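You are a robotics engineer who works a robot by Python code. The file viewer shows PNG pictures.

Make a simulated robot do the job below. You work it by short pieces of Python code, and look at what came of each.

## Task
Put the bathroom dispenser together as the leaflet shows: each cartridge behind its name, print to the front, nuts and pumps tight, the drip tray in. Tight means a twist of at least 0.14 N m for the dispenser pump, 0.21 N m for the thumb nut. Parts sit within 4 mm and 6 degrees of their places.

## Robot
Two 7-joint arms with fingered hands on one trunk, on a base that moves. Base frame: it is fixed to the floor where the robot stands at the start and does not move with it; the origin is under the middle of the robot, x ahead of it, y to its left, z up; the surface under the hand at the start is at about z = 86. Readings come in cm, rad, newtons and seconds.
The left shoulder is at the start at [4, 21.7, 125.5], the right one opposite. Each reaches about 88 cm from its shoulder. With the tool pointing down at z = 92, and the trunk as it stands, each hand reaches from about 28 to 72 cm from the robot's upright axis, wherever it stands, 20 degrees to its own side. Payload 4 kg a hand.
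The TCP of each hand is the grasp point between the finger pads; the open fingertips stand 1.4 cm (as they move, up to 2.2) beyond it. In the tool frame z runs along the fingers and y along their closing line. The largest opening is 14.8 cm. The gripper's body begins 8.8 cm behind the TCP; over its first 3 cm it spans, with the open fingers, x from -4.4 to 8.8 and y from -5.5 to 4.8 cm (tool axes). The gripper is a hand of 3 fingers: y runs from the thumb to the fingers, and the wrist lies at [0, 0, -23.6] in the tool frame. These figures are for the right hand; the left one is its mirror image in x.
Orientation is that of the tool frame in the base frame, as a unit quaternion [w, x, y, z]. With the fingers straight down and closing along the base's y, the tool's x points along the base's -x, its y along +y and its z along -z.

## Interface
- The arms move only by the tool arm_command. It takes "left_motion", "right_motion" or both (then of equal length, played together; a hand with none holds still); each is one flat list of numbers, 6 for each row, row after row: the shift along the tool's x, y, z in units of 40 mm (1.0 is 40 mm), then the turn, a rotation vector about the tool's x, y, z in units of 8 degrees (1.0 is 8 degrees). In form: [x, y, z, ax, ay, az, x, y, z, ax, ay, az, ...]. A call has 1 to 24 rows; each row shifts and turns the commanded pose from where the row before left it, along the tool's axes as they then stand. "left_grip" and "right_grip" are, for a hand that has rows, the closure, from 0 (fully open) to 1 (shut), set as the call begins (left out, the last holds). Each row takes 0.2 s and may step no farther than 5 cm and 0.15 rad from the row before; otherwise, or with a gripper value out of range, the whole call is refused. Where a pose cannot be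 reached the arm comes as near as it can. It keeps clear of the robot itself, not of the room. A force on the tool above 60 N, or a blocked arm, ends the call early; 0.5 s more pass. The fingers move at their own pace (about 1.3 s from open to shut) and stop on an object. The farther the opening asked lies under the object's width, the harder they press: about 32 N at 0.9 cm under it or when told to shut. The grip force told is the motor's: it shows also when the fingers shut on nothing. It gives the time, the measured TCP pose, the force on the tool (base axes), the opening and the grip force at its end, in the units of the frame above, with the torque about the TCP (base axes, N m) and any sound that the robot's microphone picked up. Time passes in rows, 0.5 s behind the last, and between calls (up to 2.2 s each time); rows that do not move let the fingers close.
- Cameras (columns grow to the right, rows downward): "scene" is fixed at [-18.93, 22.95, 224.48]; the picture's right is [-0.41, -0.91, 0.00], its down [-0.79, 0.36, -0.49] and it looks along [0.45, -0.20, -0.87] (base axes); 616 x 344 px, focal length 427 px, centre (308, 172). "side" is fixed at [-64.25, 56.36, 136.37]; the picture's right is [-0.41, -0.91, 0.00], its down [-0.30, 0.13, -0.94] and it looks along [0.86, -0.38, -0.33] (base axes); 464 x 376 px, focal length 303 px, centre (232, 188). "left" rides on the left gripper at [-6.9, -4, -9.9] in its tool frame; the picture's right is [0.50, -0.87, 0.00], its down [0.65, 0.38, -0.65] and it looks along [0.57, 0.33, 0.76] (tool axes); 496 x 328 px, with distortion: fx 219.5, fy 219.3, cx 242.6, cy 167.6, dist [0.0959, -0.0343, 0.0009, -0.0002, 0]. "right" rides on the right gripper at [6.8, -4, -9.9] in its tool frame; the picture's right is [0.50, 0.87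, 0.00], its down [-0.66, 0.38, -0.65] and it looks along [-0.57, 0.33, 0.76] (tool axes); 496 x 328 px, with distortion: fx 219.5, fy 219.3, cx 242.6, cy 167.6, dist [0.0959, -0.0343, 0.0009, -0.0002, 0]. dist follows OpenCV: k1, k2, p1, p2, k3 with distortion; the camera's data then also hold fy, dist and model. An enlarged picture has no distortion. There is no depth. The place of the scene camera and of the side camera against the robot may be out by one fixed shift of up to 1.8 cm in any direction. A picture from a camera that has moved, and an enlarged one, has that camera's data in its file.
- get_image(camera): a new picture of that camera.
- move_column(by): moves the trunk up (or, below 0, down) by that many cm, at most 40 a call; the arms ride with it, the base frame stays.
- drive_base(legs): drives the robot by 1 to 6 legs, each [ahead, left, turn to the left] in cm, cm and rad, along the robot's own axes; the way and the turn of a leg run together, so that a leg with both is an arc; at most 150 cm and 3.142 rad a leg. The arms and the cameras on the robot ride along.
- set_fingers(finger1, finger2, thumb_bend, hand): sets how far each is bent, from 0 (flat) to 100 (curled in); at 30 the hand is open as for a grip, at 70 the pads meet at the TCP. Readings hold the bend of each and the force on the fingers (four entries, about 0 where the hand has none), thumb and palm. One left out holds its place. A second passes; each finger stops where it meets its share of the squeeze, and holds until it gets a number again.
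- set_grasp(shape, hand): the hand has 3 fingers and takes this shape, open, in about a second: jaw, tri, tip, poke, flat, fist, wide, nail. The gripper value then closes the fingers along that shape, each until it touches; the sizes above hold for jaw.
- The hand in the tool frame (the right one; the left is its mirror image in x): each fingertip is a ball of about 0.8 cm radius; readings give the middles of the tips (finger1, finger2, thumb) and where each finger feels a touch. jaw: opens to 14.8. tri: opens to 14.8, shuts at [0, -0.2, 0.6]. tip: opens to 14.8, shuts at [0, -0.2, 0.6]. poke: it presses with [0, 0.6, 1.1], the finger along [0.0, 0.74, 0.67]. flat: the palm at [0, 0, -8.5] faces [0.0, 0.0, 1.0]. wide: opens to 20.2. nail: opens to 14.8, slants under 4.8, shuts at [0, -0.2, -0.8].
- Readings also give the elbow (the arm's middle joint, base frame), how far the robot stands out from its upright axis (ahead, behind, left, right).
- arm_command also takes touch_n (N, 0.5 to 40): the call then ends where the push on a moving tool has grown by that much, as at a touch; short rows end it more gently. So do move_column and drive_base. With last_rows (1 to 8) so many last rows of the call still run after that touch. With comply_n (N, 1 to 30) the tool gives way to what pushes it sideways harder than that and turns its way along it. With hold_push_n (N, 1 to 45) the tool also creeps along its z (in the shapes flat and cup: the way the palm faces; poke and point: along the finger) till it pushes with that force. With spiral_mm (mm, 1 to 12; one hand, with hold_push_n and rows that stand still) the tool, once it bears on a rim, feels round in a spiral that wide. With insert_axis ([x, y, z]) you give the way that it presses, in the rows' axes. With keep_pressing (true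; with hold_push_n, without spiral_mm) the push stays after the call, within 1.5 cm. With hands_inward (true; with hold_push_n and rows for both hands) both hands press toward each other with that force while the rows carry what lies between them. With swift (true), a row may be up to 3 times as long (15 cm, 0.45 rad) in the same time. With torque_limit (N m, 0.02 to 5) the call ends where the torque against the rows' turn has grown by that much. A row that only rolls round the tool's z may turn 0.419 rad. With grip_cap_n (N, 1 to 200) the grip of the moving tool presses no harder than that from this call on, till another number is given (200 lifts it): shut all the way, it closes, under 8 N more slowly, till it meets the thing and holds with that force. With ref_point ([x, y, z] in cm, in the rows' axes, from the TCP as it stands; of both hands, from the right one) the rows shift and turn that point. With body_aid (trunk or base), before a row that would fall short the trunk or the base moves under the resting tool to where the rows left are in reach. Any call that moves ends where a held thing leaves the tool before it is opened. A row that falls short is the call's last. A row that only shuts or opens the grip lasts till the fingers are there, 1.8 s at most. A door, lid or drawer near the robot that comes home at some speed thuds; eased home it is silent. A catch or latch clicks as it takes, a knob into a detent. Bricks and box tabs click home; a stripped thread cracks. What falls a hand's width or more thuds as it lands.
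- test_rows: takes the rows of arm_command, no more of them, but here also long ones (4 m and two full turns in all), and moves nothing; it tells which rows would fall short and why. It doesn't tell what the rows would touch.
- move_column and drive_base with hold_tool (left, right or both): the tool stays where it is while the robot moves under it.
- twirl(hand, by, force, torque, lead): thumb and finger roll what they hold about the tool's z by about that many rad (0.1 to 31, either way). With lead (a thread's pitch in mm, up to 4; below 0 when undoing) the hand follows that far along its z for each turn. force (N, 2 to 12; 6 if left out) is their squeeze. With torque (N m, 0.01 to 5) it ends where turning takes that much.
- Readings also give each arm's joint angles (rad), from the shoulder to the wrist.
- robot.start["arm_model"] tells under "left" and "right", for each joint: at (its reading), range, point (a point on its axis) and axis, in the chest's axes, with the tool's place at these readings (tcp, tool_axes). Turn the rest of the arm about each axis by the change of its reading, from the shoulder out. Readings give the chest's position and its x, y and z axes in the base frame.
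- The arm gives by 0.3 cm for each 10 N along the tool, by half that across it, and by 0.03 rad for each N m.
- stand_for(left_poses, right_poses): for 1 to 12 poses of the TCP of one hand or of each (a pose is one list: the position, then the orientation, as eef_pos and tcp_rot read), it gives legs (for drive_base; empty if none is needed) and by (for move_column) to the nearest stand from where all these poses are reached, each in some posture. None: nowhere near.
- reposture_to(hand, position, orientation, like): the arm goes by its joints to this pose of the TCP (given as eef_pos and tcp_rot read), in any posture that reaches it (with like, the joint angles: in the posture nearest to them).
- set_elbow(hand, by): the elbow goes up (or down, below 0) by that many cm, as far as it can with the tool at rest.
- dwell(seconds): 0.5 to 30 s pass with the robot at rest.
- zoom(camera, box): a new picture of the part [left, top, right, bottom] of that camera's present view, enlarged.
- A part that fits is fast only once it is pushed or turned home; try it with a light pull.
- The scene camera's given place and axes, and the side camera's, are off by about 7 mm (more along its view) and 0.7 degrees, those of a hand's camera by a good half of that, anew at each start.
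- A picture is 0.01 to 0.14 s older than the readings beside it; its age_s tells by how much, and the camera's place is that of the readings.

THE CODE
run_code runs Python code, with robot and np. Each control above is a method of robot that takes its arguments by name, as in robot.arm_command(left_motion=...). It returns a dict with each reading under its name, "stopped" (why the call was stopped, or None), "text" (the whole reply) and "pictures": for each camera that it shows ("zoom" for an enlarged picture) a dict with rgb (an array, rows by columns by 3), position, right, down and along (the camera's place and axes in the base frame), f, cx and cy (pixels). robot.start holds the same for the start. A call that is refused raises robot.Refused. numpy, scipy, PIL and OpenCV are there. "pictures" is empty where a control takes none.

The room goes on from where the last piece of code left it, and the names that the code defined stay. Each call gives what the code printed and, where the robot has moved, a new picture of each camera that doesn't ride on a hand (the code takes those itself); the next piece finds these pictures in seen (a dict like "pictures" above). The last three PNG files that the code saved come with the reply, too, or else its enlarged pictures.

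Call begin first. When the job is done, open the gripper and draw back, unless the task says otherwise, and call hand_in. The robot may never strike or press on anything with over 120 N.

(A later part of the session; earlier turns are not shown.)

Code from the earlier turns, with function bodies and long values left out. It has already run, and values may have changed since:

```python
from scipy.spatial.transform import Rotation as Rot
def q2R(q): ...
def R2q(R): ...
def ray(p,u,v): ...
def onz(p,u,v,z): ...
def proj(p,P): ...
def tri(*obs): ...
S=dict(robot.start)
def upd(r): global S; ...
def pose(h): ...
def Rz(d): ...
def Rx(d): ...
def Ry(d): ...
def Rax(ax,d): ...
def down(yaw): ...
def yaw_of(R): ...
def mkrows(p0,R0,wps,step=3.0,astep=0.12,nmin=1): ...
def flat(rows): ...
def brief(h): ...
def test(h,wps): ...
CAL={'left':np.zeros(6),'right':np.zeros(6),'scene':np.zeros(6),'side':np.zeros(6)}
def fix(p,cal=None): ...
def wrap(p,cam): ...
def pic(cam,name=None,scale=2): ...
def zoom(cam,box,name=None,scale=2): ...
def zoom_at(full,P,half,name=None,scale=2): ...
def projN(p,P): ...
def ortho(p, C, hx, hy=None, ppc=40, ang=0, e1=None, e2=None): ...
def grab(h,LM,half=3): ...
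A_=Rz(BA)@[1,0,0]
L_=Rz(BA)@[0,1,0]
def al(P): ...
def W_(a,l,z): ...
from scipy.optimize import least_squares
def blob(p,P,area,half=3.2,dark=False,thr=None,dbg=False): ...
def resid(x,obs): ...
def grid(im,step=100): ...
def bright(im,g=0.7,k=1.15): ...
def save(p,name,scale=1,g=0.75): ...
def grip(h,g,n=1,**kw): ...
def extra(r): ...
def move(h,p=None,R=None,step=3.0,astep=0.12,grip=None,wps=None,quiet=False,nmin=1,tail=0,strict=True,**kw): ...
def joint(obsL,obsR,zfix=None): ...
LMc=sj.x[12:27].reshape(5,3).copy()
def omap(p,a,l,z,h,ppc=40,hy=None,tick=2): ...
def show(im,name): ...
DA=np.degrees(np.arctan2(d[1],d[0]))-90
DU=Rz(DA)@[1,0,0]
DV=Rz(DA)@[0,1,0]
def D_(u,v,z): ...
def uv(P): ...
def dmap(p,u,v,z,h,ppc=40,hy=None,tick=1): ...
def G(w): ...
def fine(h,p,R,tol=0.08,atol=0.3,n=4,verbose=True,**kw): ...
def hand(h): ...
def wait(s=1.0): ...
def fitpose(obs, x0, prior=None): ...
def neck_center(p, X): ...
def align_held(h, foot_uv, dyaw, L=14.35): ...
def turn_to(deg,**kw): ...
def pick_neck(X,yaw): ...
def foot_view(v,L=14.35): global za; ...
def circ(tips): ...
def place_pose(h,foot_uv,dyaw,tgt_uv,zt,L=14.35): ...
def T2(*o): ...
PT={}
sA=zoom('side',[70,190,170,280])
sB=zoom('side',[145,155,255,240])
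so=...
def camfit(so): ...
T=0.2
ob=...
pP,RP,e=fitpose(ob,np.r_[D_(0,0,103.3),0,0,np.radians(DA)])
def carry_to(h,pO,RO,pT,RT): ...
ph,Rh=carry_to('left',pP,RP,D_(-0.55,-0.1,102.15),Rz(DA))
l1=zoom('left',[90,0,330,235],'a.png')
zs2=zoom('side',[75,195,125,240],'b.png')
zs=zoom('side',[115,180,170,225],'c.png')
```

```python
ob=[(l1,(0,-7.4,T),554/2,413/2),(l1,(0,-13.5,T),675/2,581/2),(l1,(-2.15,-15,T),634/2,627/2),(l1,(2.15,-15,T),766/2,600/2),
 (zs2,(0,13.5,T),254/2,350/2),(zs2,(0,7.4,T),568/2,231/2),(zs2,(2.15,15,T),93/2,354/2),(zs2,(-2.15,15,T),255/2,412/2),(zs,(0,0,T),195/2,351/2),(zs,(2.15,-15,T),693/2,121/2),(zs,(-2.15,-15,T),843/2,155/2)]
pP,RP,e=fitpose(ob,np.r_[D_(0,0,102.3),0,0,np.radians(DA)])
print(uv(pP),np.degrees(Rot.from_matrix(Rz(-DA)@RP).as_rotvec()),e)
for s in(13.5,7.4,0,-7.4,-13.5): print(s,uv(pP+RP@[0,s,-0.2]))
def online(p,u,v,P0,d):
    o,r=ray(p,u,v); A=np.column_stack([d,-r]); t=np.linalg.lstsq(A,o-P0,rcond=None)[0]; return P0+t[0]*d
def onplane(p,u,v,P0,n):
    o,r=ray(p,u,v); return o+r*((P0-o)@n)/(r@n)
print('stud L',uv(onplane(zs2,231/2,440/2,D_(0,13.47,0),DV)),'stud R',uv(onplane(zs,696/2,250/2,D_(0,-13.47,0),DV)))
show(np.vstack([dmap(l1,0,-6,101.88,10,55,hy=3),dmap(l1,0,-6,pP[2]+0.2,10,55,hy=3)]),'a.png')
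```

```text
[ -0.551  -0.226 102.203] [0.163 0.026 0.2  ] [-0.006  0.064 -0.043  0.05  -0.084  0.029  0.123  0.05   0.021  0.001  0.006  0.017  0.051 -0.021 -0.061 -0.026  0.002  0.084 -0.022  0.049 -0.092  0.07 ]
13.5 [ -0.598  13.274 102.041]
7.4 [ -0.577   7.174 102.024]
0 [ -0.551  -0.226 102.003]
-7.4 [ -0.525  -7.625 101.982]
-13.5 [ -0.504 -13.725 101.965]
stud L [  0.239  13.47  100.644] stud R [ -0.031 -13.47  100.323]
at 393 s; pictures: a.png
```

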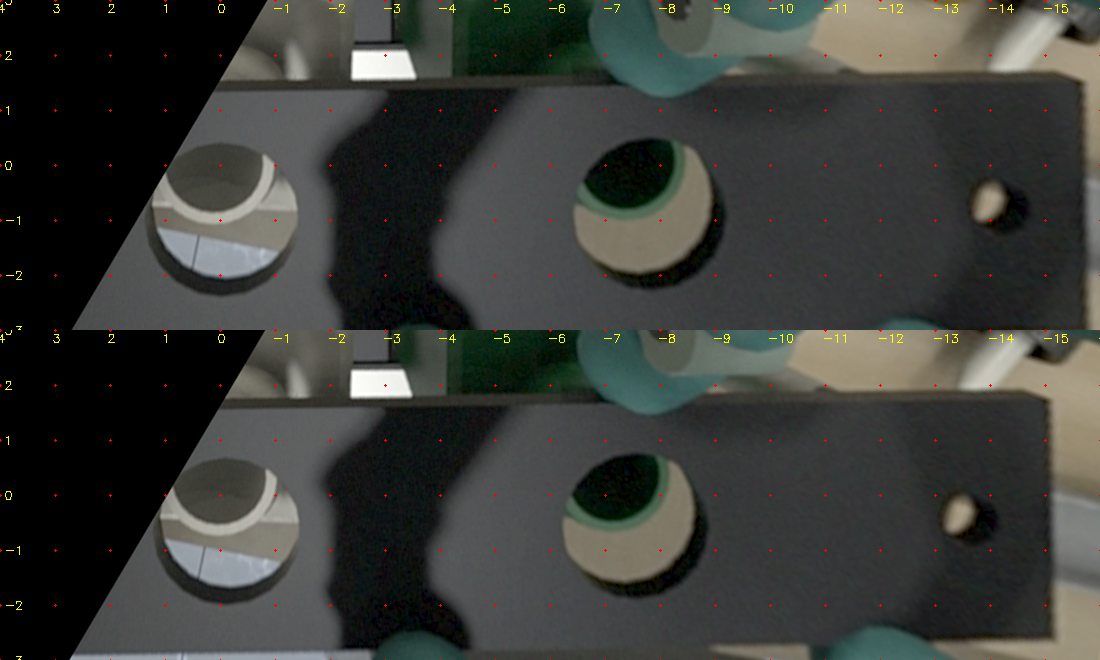

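```python
ph,Rh=carry_to('left',pP,RP,pP+0.70*DU+0.2*DV+[0,0,0.15],Rz(-0.5)@RP)
r=move('left',ph,Rh,step=0.15,astep=0.02,tail=2,touch_n=6)
print(pose('left')[0]-ph); hand('left'); print(S.get('left_touch'))
l1=zoom('left',[90,0,330,235])
zs2=zoom('side',[75,195,125,240],'b.png')
zs=zoom('side',[115,180,170,225],'c.png')
show(np.vstack([dmap(l1,0,-6,101.88,10,55,hy=3),dmap(l1,0,-6,pP[2]+0.3,10,55,hy=3)]),'a.png')
```

```text
left t 394.2 p [ 35.49  44.32 103.12] yaw 122.2 tilt 11.6 F [0.1, -0.4, 0.6] T [0.06, 0.0, 0.03] w 5.08 ff 10.9 q [1.791, 0.529, -1.904, 1.447, -1.904, 1.909, 0.286] elb [12.95, 50.66, 131.01] stop None
[ 0.106 -0.189 -0.07 ]
left w 5.08 ff 10.9 tips [[-3.95, 2.97, 0.51], [4.13, 3.09, 0.64], [0.07, -2.3, 0.5]] forces [5.2, 6.1, 0.0, 0.0, 11.1, 0.0] F [0.1, -0.4, 0.6] T [0.06, 0.0, 0.03]
[[-4.28, 2.76, 1.51], [4.02, 2.51, 0.48], [0.09, -1.82, 0.52]]
at 394 s; pictures: scene, side, b.png, c.png, a.png
```

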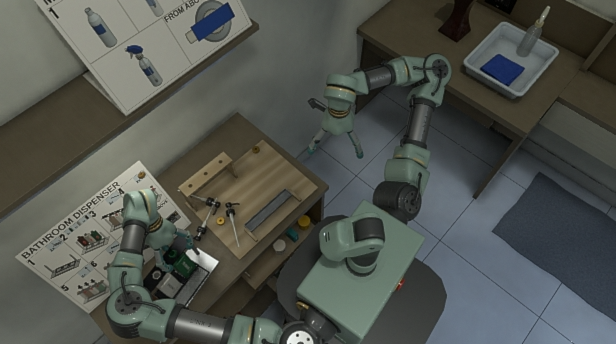

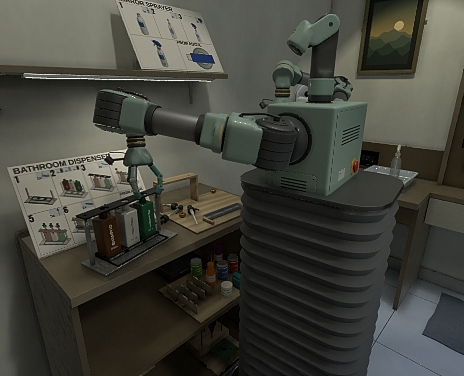

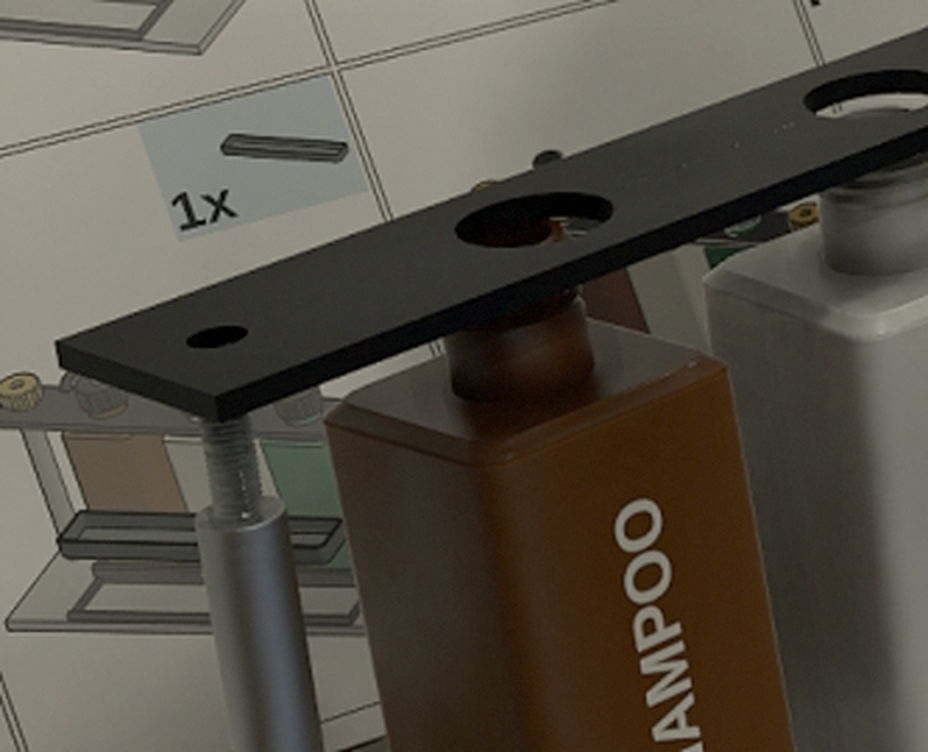

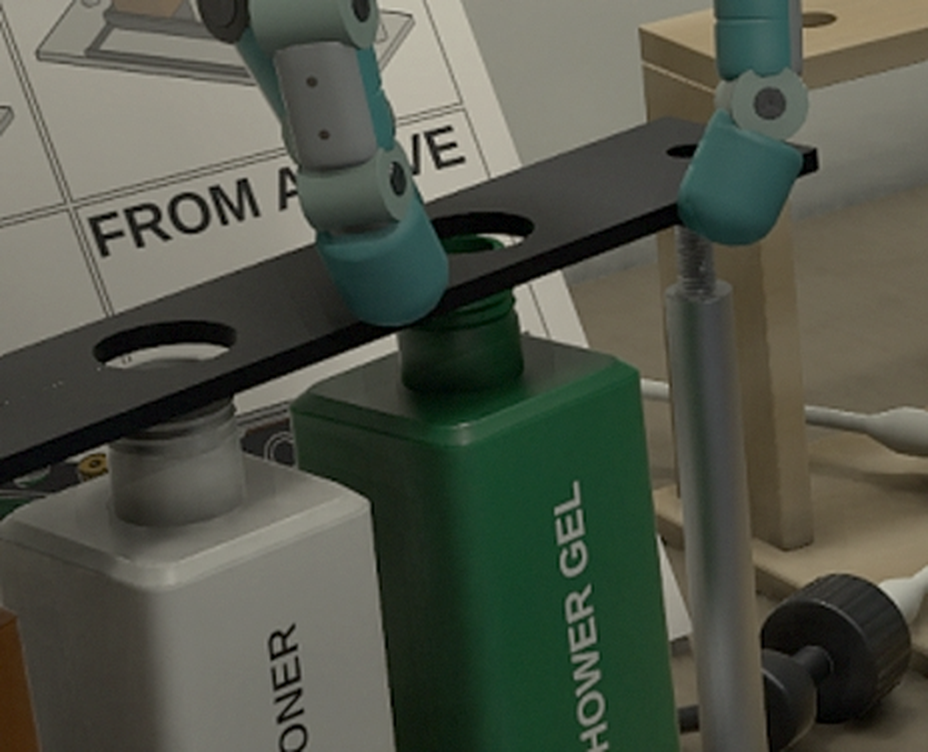

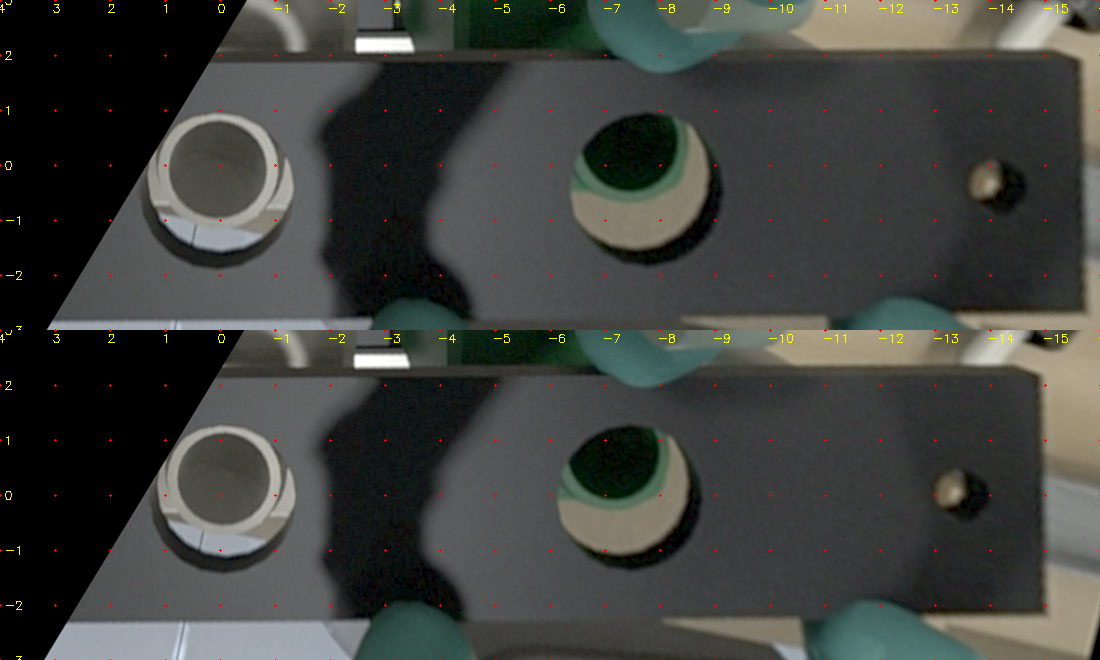

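```python
p0,R0=pose('left')
r=move('left',p0+[0,0,0.45],Rax(DU,0.8)@R0,step=0.3,astep=0.02,tail=1)
hand('left'); print(S.get('left_touch'))
l1=zoom('left',[90,0,330,235])
zs2=zoom('side',[75,195,125,240],'b.png')
zs=zoom('side',[115,180,170,225],'c.png')
show(np.vstack([dmap(l1,0,-6,101.88,10,55,hy=3),dmap(l1,0,-6,102.85,10,55,hy=3)]),'a.png')
```

```text
! ['heard: thud', 'stopped in row 3 (left hand): the held thing left the tool; the commanded pose is now the measured one']
left t 395.8 p [ 35.37  44.51 103.6 ] yaw 122.1 tilt 12.2 F [-0.7, -0.1, -0.6] T [0.01, 0.02, -0.04] w 4.77 ff 0.1 q [1.801, 0.524, -1.909, 1.442, -1.901, 1.925, 0.278] elb [12.95, 50.64, 131.51] stop stopped in row 3 (left hand): the held thing left the tool; the commanded pose is now the measured one
left w 4.77 ff 0.1 tips [[-3.98, 2.33, 0.56], [3.88, 2.17, 0.63], [-0.07, -2.71, 0.59]] forces [0.0, 0.0, 0.0, 0.0, 0.0, 0.0] F [-0.7, -0.1, -0.6] T [0.01, 0.02, -0.04]
[[-4.28, 2.76, 1.51], [4.02, 2.51, 0.48], [0.09, -1.82, 0.52]]
at 396 s; pictures: scene, side, b.png, c.png, a.png
```

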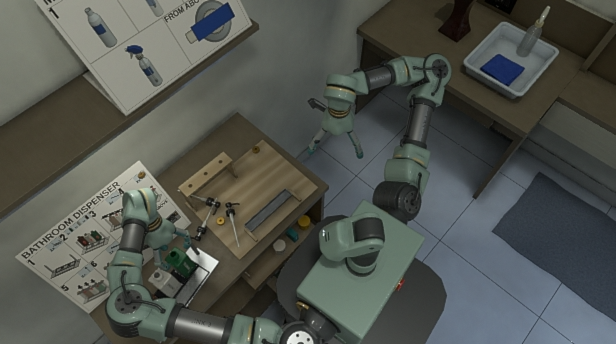

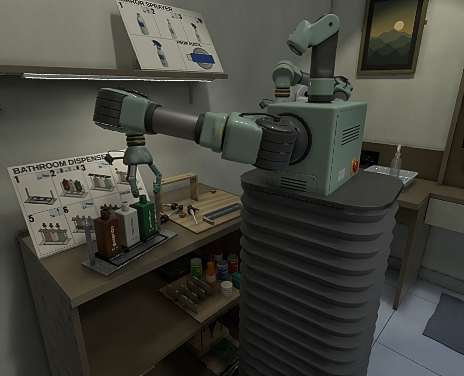

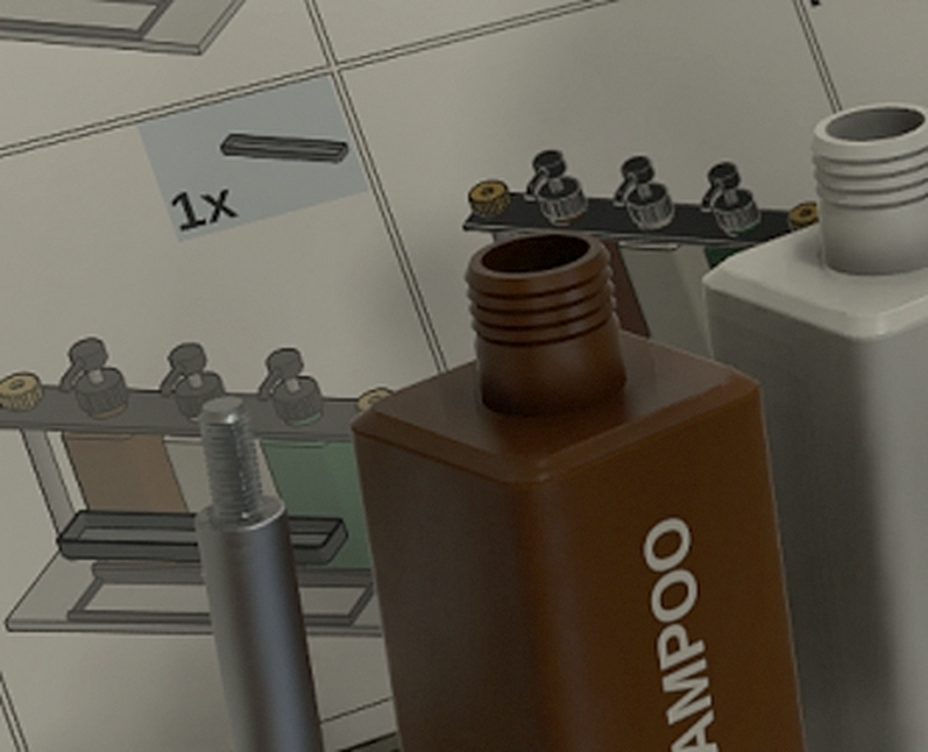

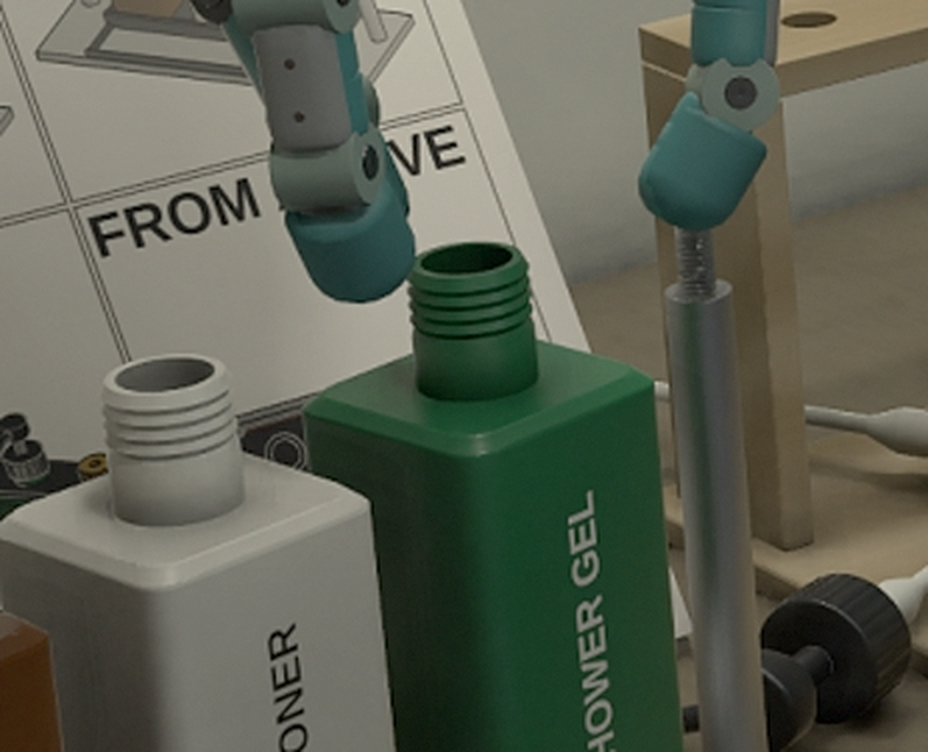

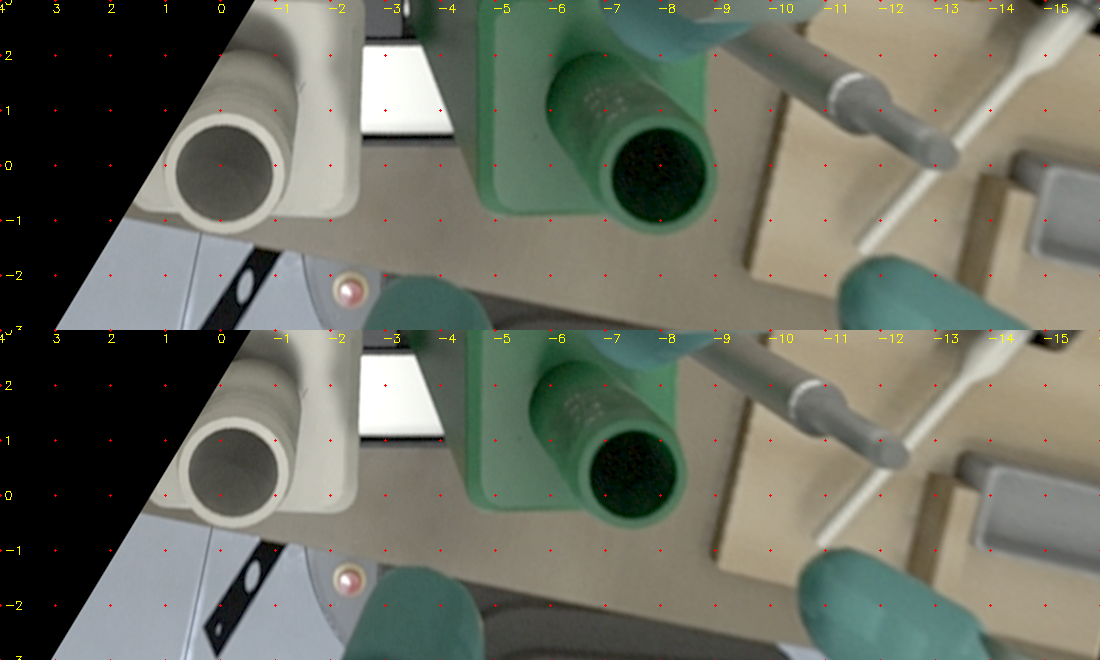

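```python
r=wait(2.0)
p0,R0=pose('left')
move('left',p0+[0,0,6],R0,step=1.5,grip=G(8))
upd(robot.set_grasp(shape='jaw',hand='left'))
move('left',D_(-10,0,112),Rax(DV,-25)@down(64.3),astep=0.14,tail=3)
fa=pic('left','a.png')
pic('scene','b.png'); pic('side','c.png')
```

```text
left t 399.9 p [ 35.31  44.45 109.54] yaw 122.1 tilt 12.2 F [0.0, 0.2, -0.3] T [0.01, -0.02, 0.05] w 7.9 ff 0.0 q [1.918, 0.511, -1.923, 1.415, -1.864, 2.028, 0.195] elb [12.51, 50.23, 135.13] stop None
left t 403.4 p [ 22.54  44.82 112.15] yaw 64.6 tilt 24.9 F [-0.6, -0.1, 0.0] T [-0.03, -0.01, 0.0] w 14.74 ff 0.1 q [2.161, 1.093, -1.916, 2.429, -2.206, 1.698, -0.15] elb [-7.93, 56.02, 134.84] stop None
at 403 s; pictures: scene, side, a.png, b.png, c.png
```

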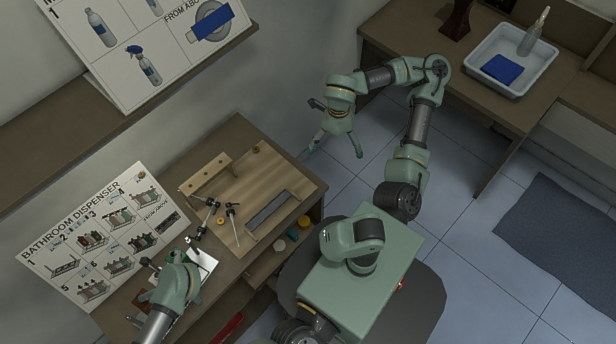

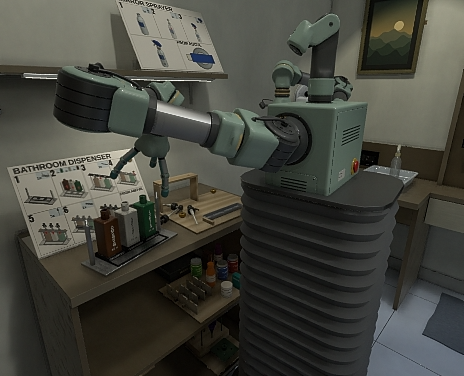

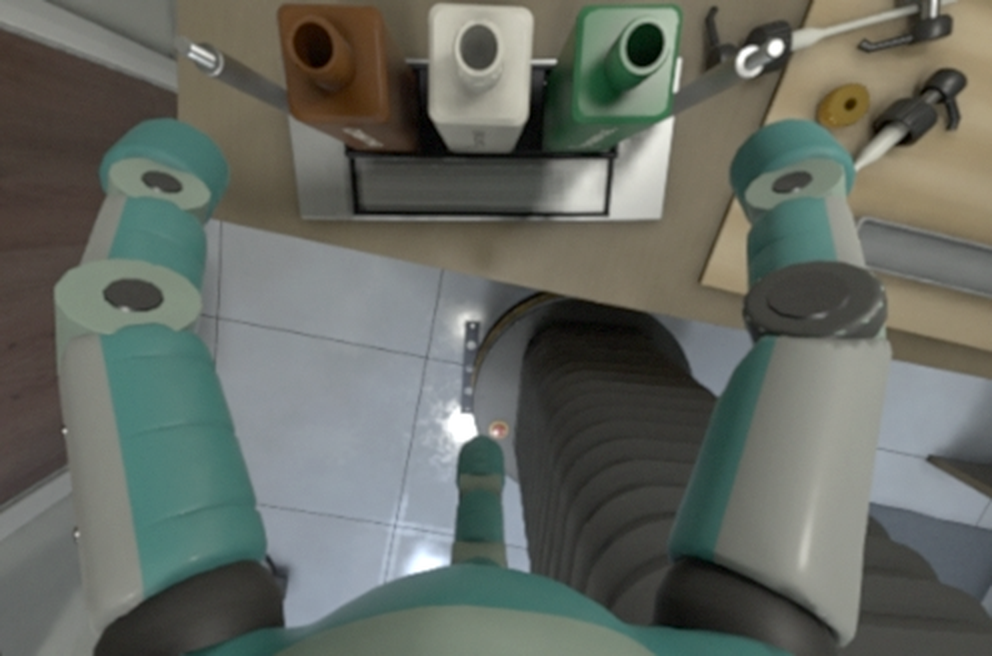

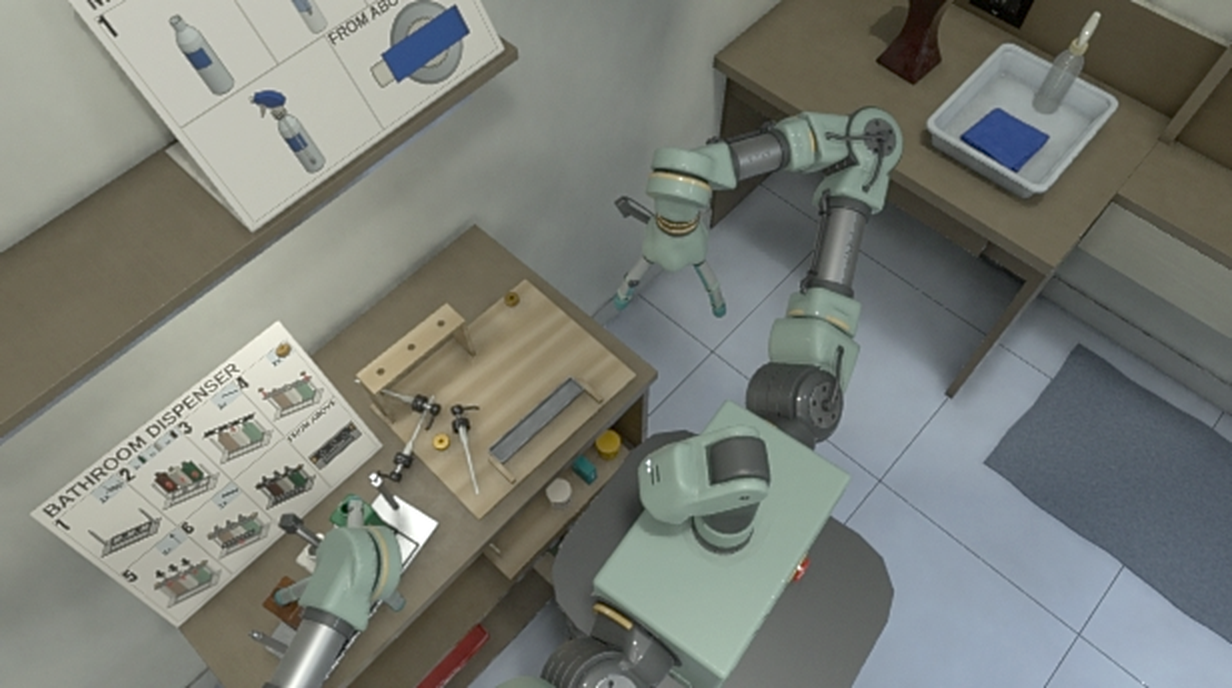

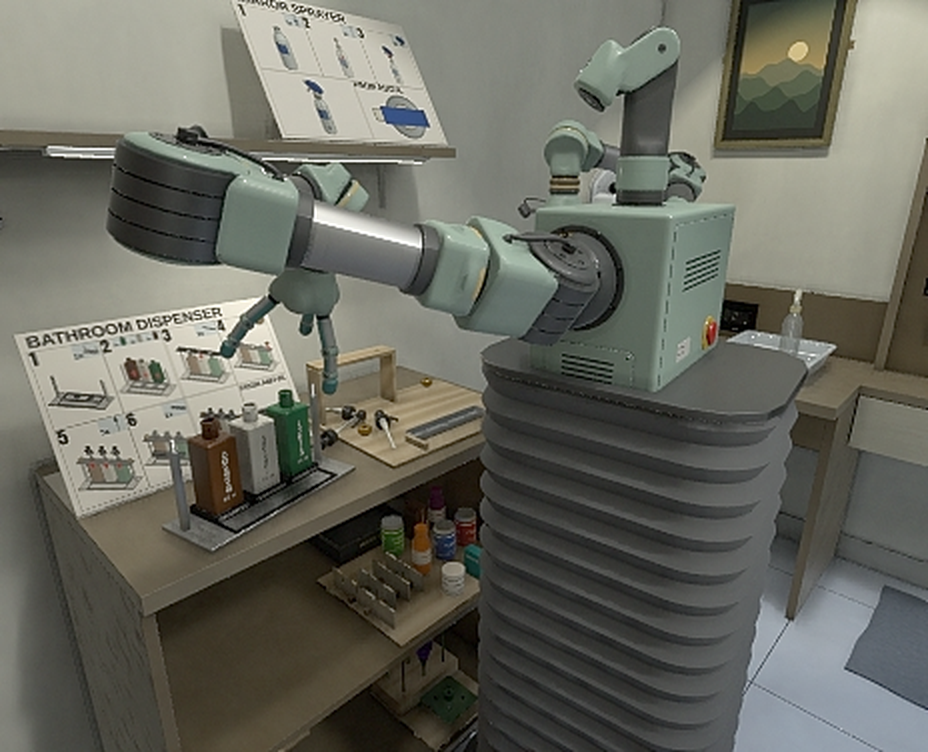

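```python
zf=zoom('left',[195,140,295,225],'a.png')
for u,v in [(473,326),(469,369),(466,413)]:
    X=onz(fa,u/2,v/2,0.3); print(X,al(X))
show(omap(zf,15,28,0.3,30,16,tick=5),'b.png')
print(S['robot x, y, heading'],S['trunk travel left (down, up)'])
```

```text
[-3.892 30.35   0.3  ] [ 7.761 29.598  0.3  ]
[-15.716  23.778   0.3  ] [-5.664 27.934  0.3  ]
[-28.278  16.4     0.3  ] [-20.075  25.799   0.3  ]
[-0.23, 0.13, 0.514] [-41.9, 8.6]
at 403 s; pictures: a.png, b.png
```

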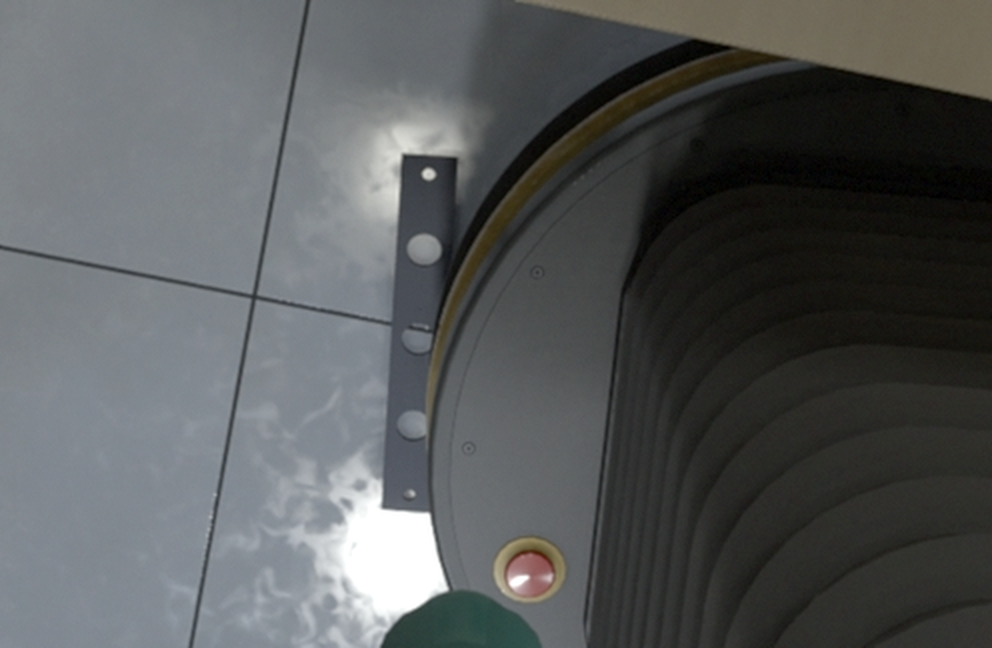

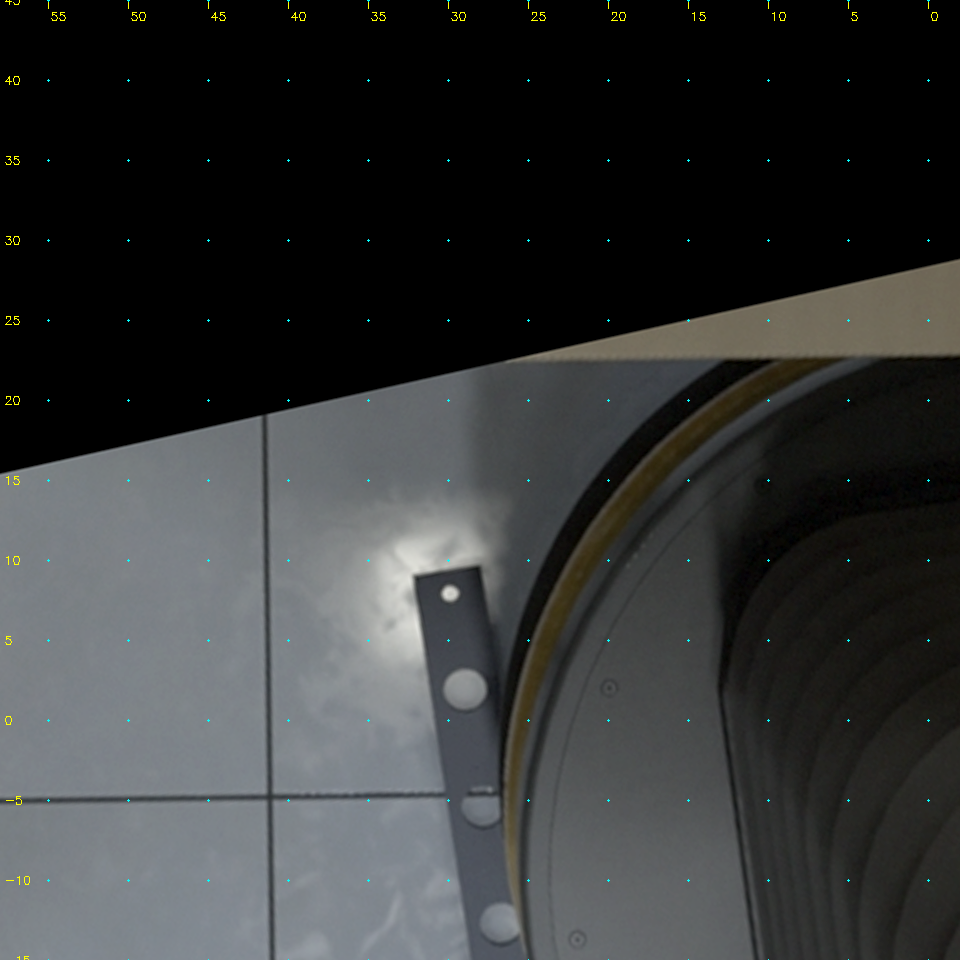

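```python
FP=W_(-5.6,27.9,0.2)
move('left',W_(22,42,118),Rax(L_,10)@down(52),astep=0.14,strict=False,tail=2)
fa=pic('left','a.png')
show(omap(fa,-20,20,0,100,5,tick=20),'b.png')
q=[float(x) for x in R2q(down(31.1+90))]
print(robot.stand_for(left_poses=[[float(FP[0]),float(FP[1]),1.3]+q])['text'])
```

```text
left t 405.3 p [  4.6   47.07 117.68] yaw 51.6 tilt 9.9 F [-0.7, -0.7, -0.3] T [-0.03, 0.01, 0.02] w 14.74 ff 0.1 q [2.566, 1.333, -2.101, 2.196, -2.0, 2.501, -1.285] elb [-18.23, 54.76, 133.39] stop None
legs: None
by: None
at 405 s; pictures: scene, side, a.png, b.png
```

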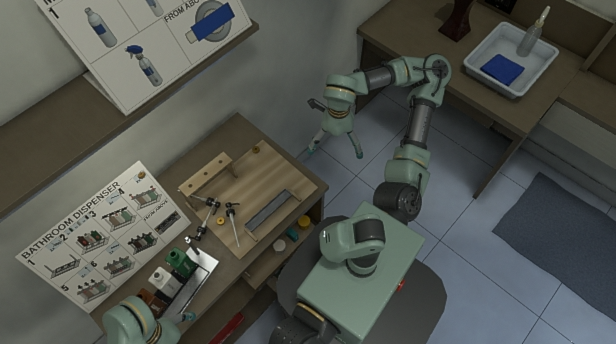

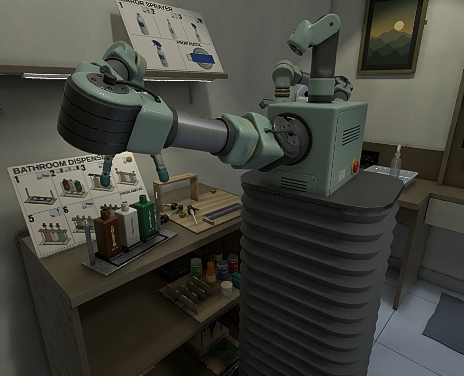

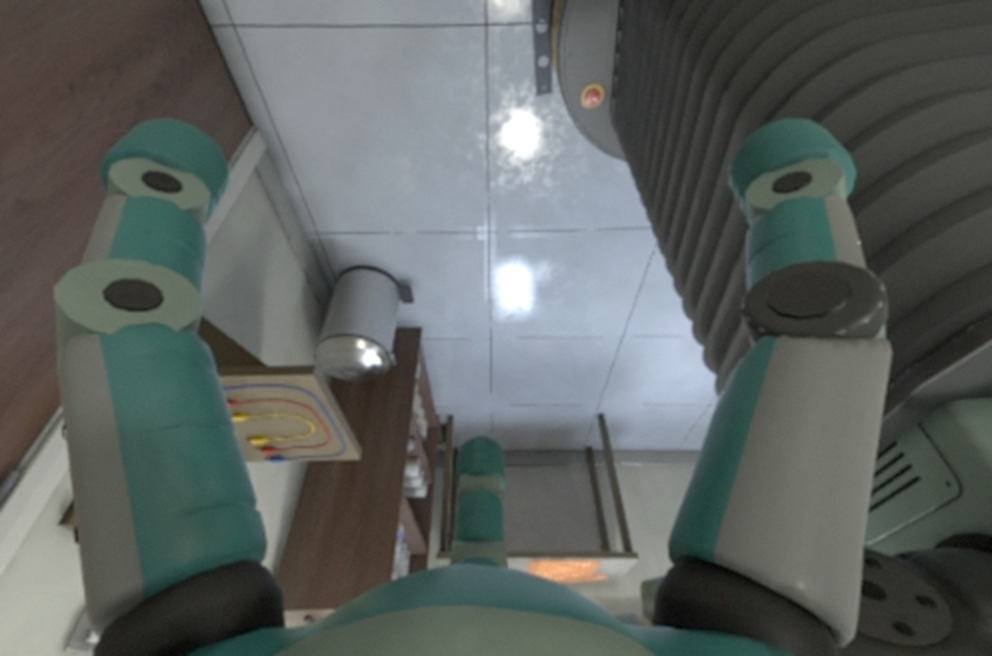

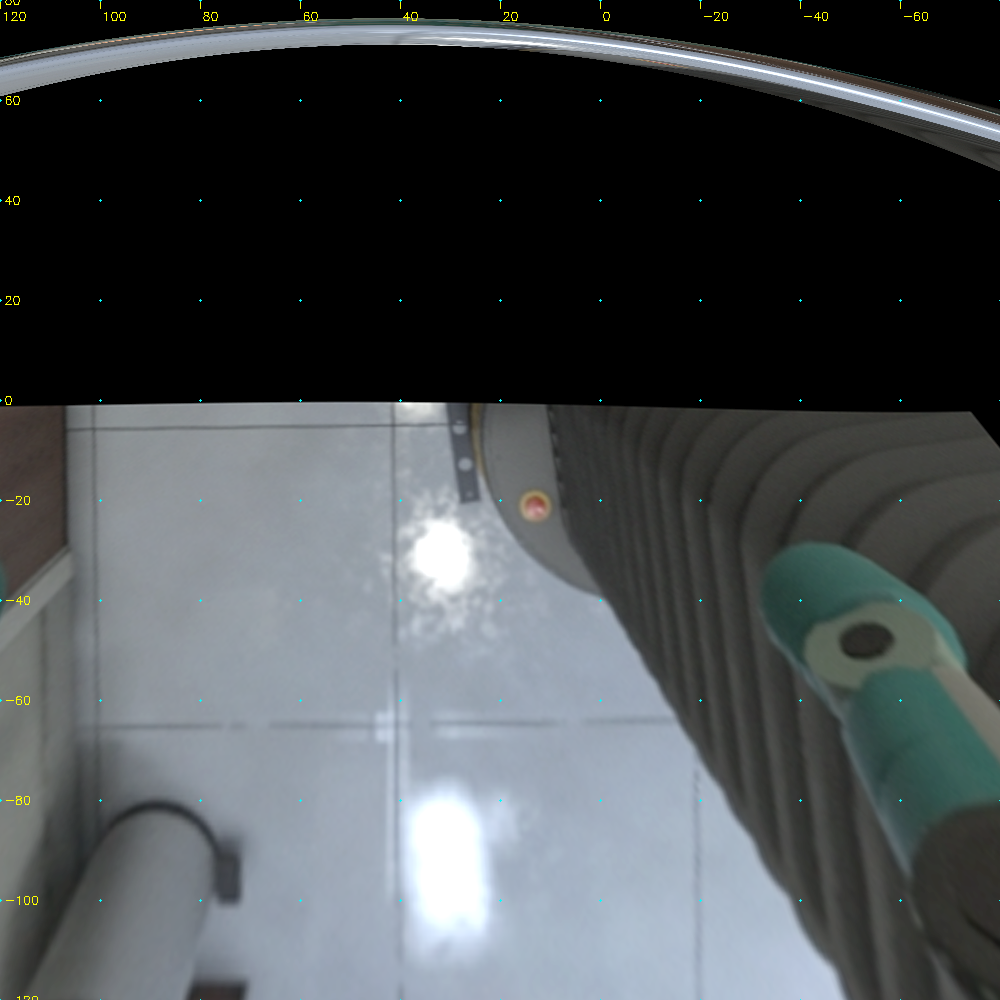

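```python
def sf(P,R,h='left'):
    r=robot.stand_for(**{h+'_poses':[[float(x) for x in P]+R2q(R)]}); return r['legs'],r['by']
for z in (20,12,8,5,3,1.3):
    print(z,[sf([FP[0],FP[1],z],down(y)) for y in (31,121,-59)])
for t in (10,20,30):
    print(t,[sf([FP[0],FP[1],1.3],Rax(ax,t)@down(31)) for ax in (A_,-A_,L_,-L_)])
```

```text
20 [([[0.0, -15.0, 0.0]], -40.0), ([[0.0, -7.5, 0.0]], -40.0), ([[0.0, -7.5, 0.0]], -40.0)]
12 [([[-15.0, -7.5, 0.0]], -40.0), ([[0.0, -7.5, 0.0]], -40.0), ([[-15.0, -7.5, 0.0]], -40.0)]
8 [([[-15.0, -7.5, 0.0]], -40.0), ([[0.0, -7.5, 0.0]], -40.0), ([[-15.0, -7.5, 0.0]], -40.0)]
5 [([[-15.0, -7.5, 0.0]], -40.0), ([[0.0, -7.5, 0.0]], -40.0), ([[-15.0, -7.5, 0.0]], -40.0)]
3 [([[-15.0, -7.5, 0.0]], -40.0), ([[0.0, -7.5, 0.0]], -40.0), ([[-15.0, -7.5, 0.0]], -40.0)]
1.3 [(None, None), (None, None), (None, None)]
10 [(None, None), (None, None), (None, None), ([[-37.5, 37.5, 0.0], [0.0, 0.0, -1.571]], -40.0)]
20 [(None, None), (None, None), (None, None), (None, None)]
30 [(None, None), (None, None), (None, None), (None, None)]
at 405 s; pictures: scene, side
```

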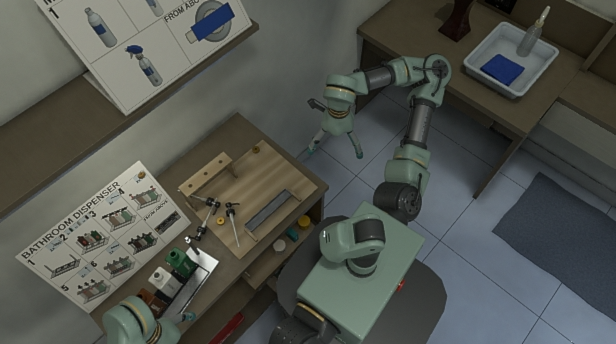

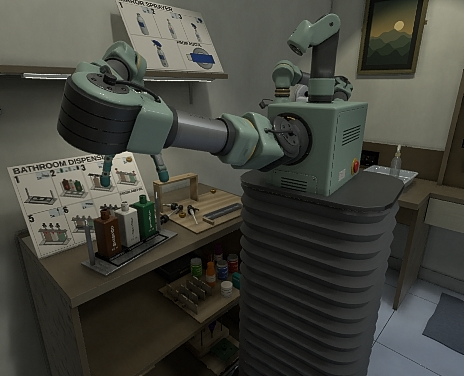

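```python
Ps=pic('scene'); Pd=pic('side')
print(tri((Ps,1043/2,272/2),(Pd,836/2,412/2)))
X=tri((Ps,1043/2,272/2),(Pd,836/2,412/2))[0]
print(onz(Ps,714/2,62/2,X[2]), onz(Ps,950/2,395/2,0), onz(Ps,715/2,222/2,0))
print(tri((Ps,1096/2,15/2),(Pd,798/2,290/2)))
def rob():
    x,y,h=S['robot x, y, heading']; return np.array([x,y,0.]),Rz(np.degrees(h))
def RB(x,y,z): o,M=rob(); return o+M@np.array([x,y,z],float)
def inrob(P): o,M=rob(); return M.T@(np.array(P)-o)
print(inrob(pose('right')[0]),inrob(S['right_elbow']),inrob(pose('left')[0]),inrob(S['left_elbow']),inrob(FP))
```

```text
(array([  37.53 , -102.698,   73.434]), array([0.297, 0.297]))
[122.851 -67.647  73.434] [  41.257 -111.135    0.   ] [125.582 -77.693   0.   ]
(array([  78.89 , -134.385,   98.245]), array([0.869, 0.869]))
[ 30.127 -31.721 117.91 ] [ 15.442 -54.861 135.57 ] [ 27.285  38.5   117.68 ] [ 11.185  56.421 133.39 ] [-1.799 28.164  0.2  ]
at 405 s; pictures: none, as the robot has not moved
```

```python
move('right',RB(20,-42,118),pose('right')[1],strict=False)
move('left',RB(24,42,112),down(40),strict=False)
r=upd(robot.drive_base(legs=[[0,-8.5,0],[-8,0,0]])); print(extra(r),r['stopped'],S['robot x, y, heading'],inrob(FP))
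print(al(pose('right')[0]),al(S['right_elbow']),al(pose('left')[0]),al(S['left_elbow']))
r=upd(robot.move_column(by=-22)); print(extra(r),r['stopped'])
r=upd(robot.move_column(by=float(S['trunk travel left (down, up)'][0]))); print(extra(r),r['stopped'],S['trunk travel left (down, up)'],S['chest position'])
brief('left')
for yw in (31,121,-59,211):
    t=test('left',[(RB(22,42,45),down(40)),(FP+[0,0,25],down(yw)),(FP+[0,0,1],down(yw))]); print(yw,t['text'].split('\n')[0])
```

```text
right t 409.2 p [ 37.92 -26.76 118.01] yaw 179.7 tilt 0.3 F [0.7, -0.8, 0.7] T [-0.01, -0.02, 0.02] w 14.69 ff 0.1 q [1.635, 1.689, -0.888, 2.393, -2.248, 2.831, -1.464] elb [30.48, -49.64, 127.37] stop None
left t 410.4 p [  0.06  48.87 111.89] yaw 40.2 tilt 0.1 F [0.1, 0.6, 1.0] T [0.02, 0.03, 0.02] w 14.74 ff 0.0 q [2.625, 1.691, -2.105, 2.386, -2.361, 2.651, -1.698] elb [-24.91, 52.95, 123.11] stop None
[] None [-2.56, -10.83, 0.513] [ 5.582 36.568  0.2  ]
[ 18.486 -48.345 118.04 ] [  2.846 -66.66  127.21 ] [ 11.732  35.899 111.98 ] [ -9.614  48.708 123.36 ]
[] None
[] None [0.0, 50.6] [-2.68, -10.99, 83.15]
left t 419.3 p [-2.67 37.63 69.49] yaw 40.0 tilt 0.2 F [-0.3, -0.2, -0.5] T [0.0, -0.02, -0.04] w 14.74 ff 0.2 q [2.635, 1.691, -2.114, 2.386, -2.368, 2.66, -1.705] elb [-27.61, 41.37, 80.8] stop None
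31 left hand would fall short: row 8, 9, 10, 11, 12, 13, 14 (row 8: joint 5 at its end (1 is at the shoulder); short by 3.9 cm and 0.017 rad; another posture of the arm reaches the last pose; with body_aid the robot looks for a place from which the rows are in reach)
121 left hand would fall short: row 8, 9, 10, 11, 12, 13, 14, 15 (row 8: joint 3, 5 at its end (1 is at the shoulder); short by 1.2 cm and 0.052 rad; another posture of the arm reaches the last pose; with body_aid the robot looks for a place from which the rows are in reach)
-59 left hand would fall short: row 9, 10, 11, 12, 13, 14, 15, 16 (row 9: joint 3, 5 at its end (1 is at the shoulder); short by 3.0 cm and 0.192 rad; no clear posture reaches the last pose from here; with body_aid the robot looks for a place from which the rows are in reach)
211 left hand would fall short: row 11, 12, 13, 14, 15, 16, 17, 18, 19, 20, 21 (row 11: joint 5 at its end (1 is at the shoulder); short by 1.0 cm and 0.105 rad; another posture of the arm reaches the last pose; with body_aid the robot looks for a place from which the rows are in reach)
at 419 s; pictures: scene, side
```

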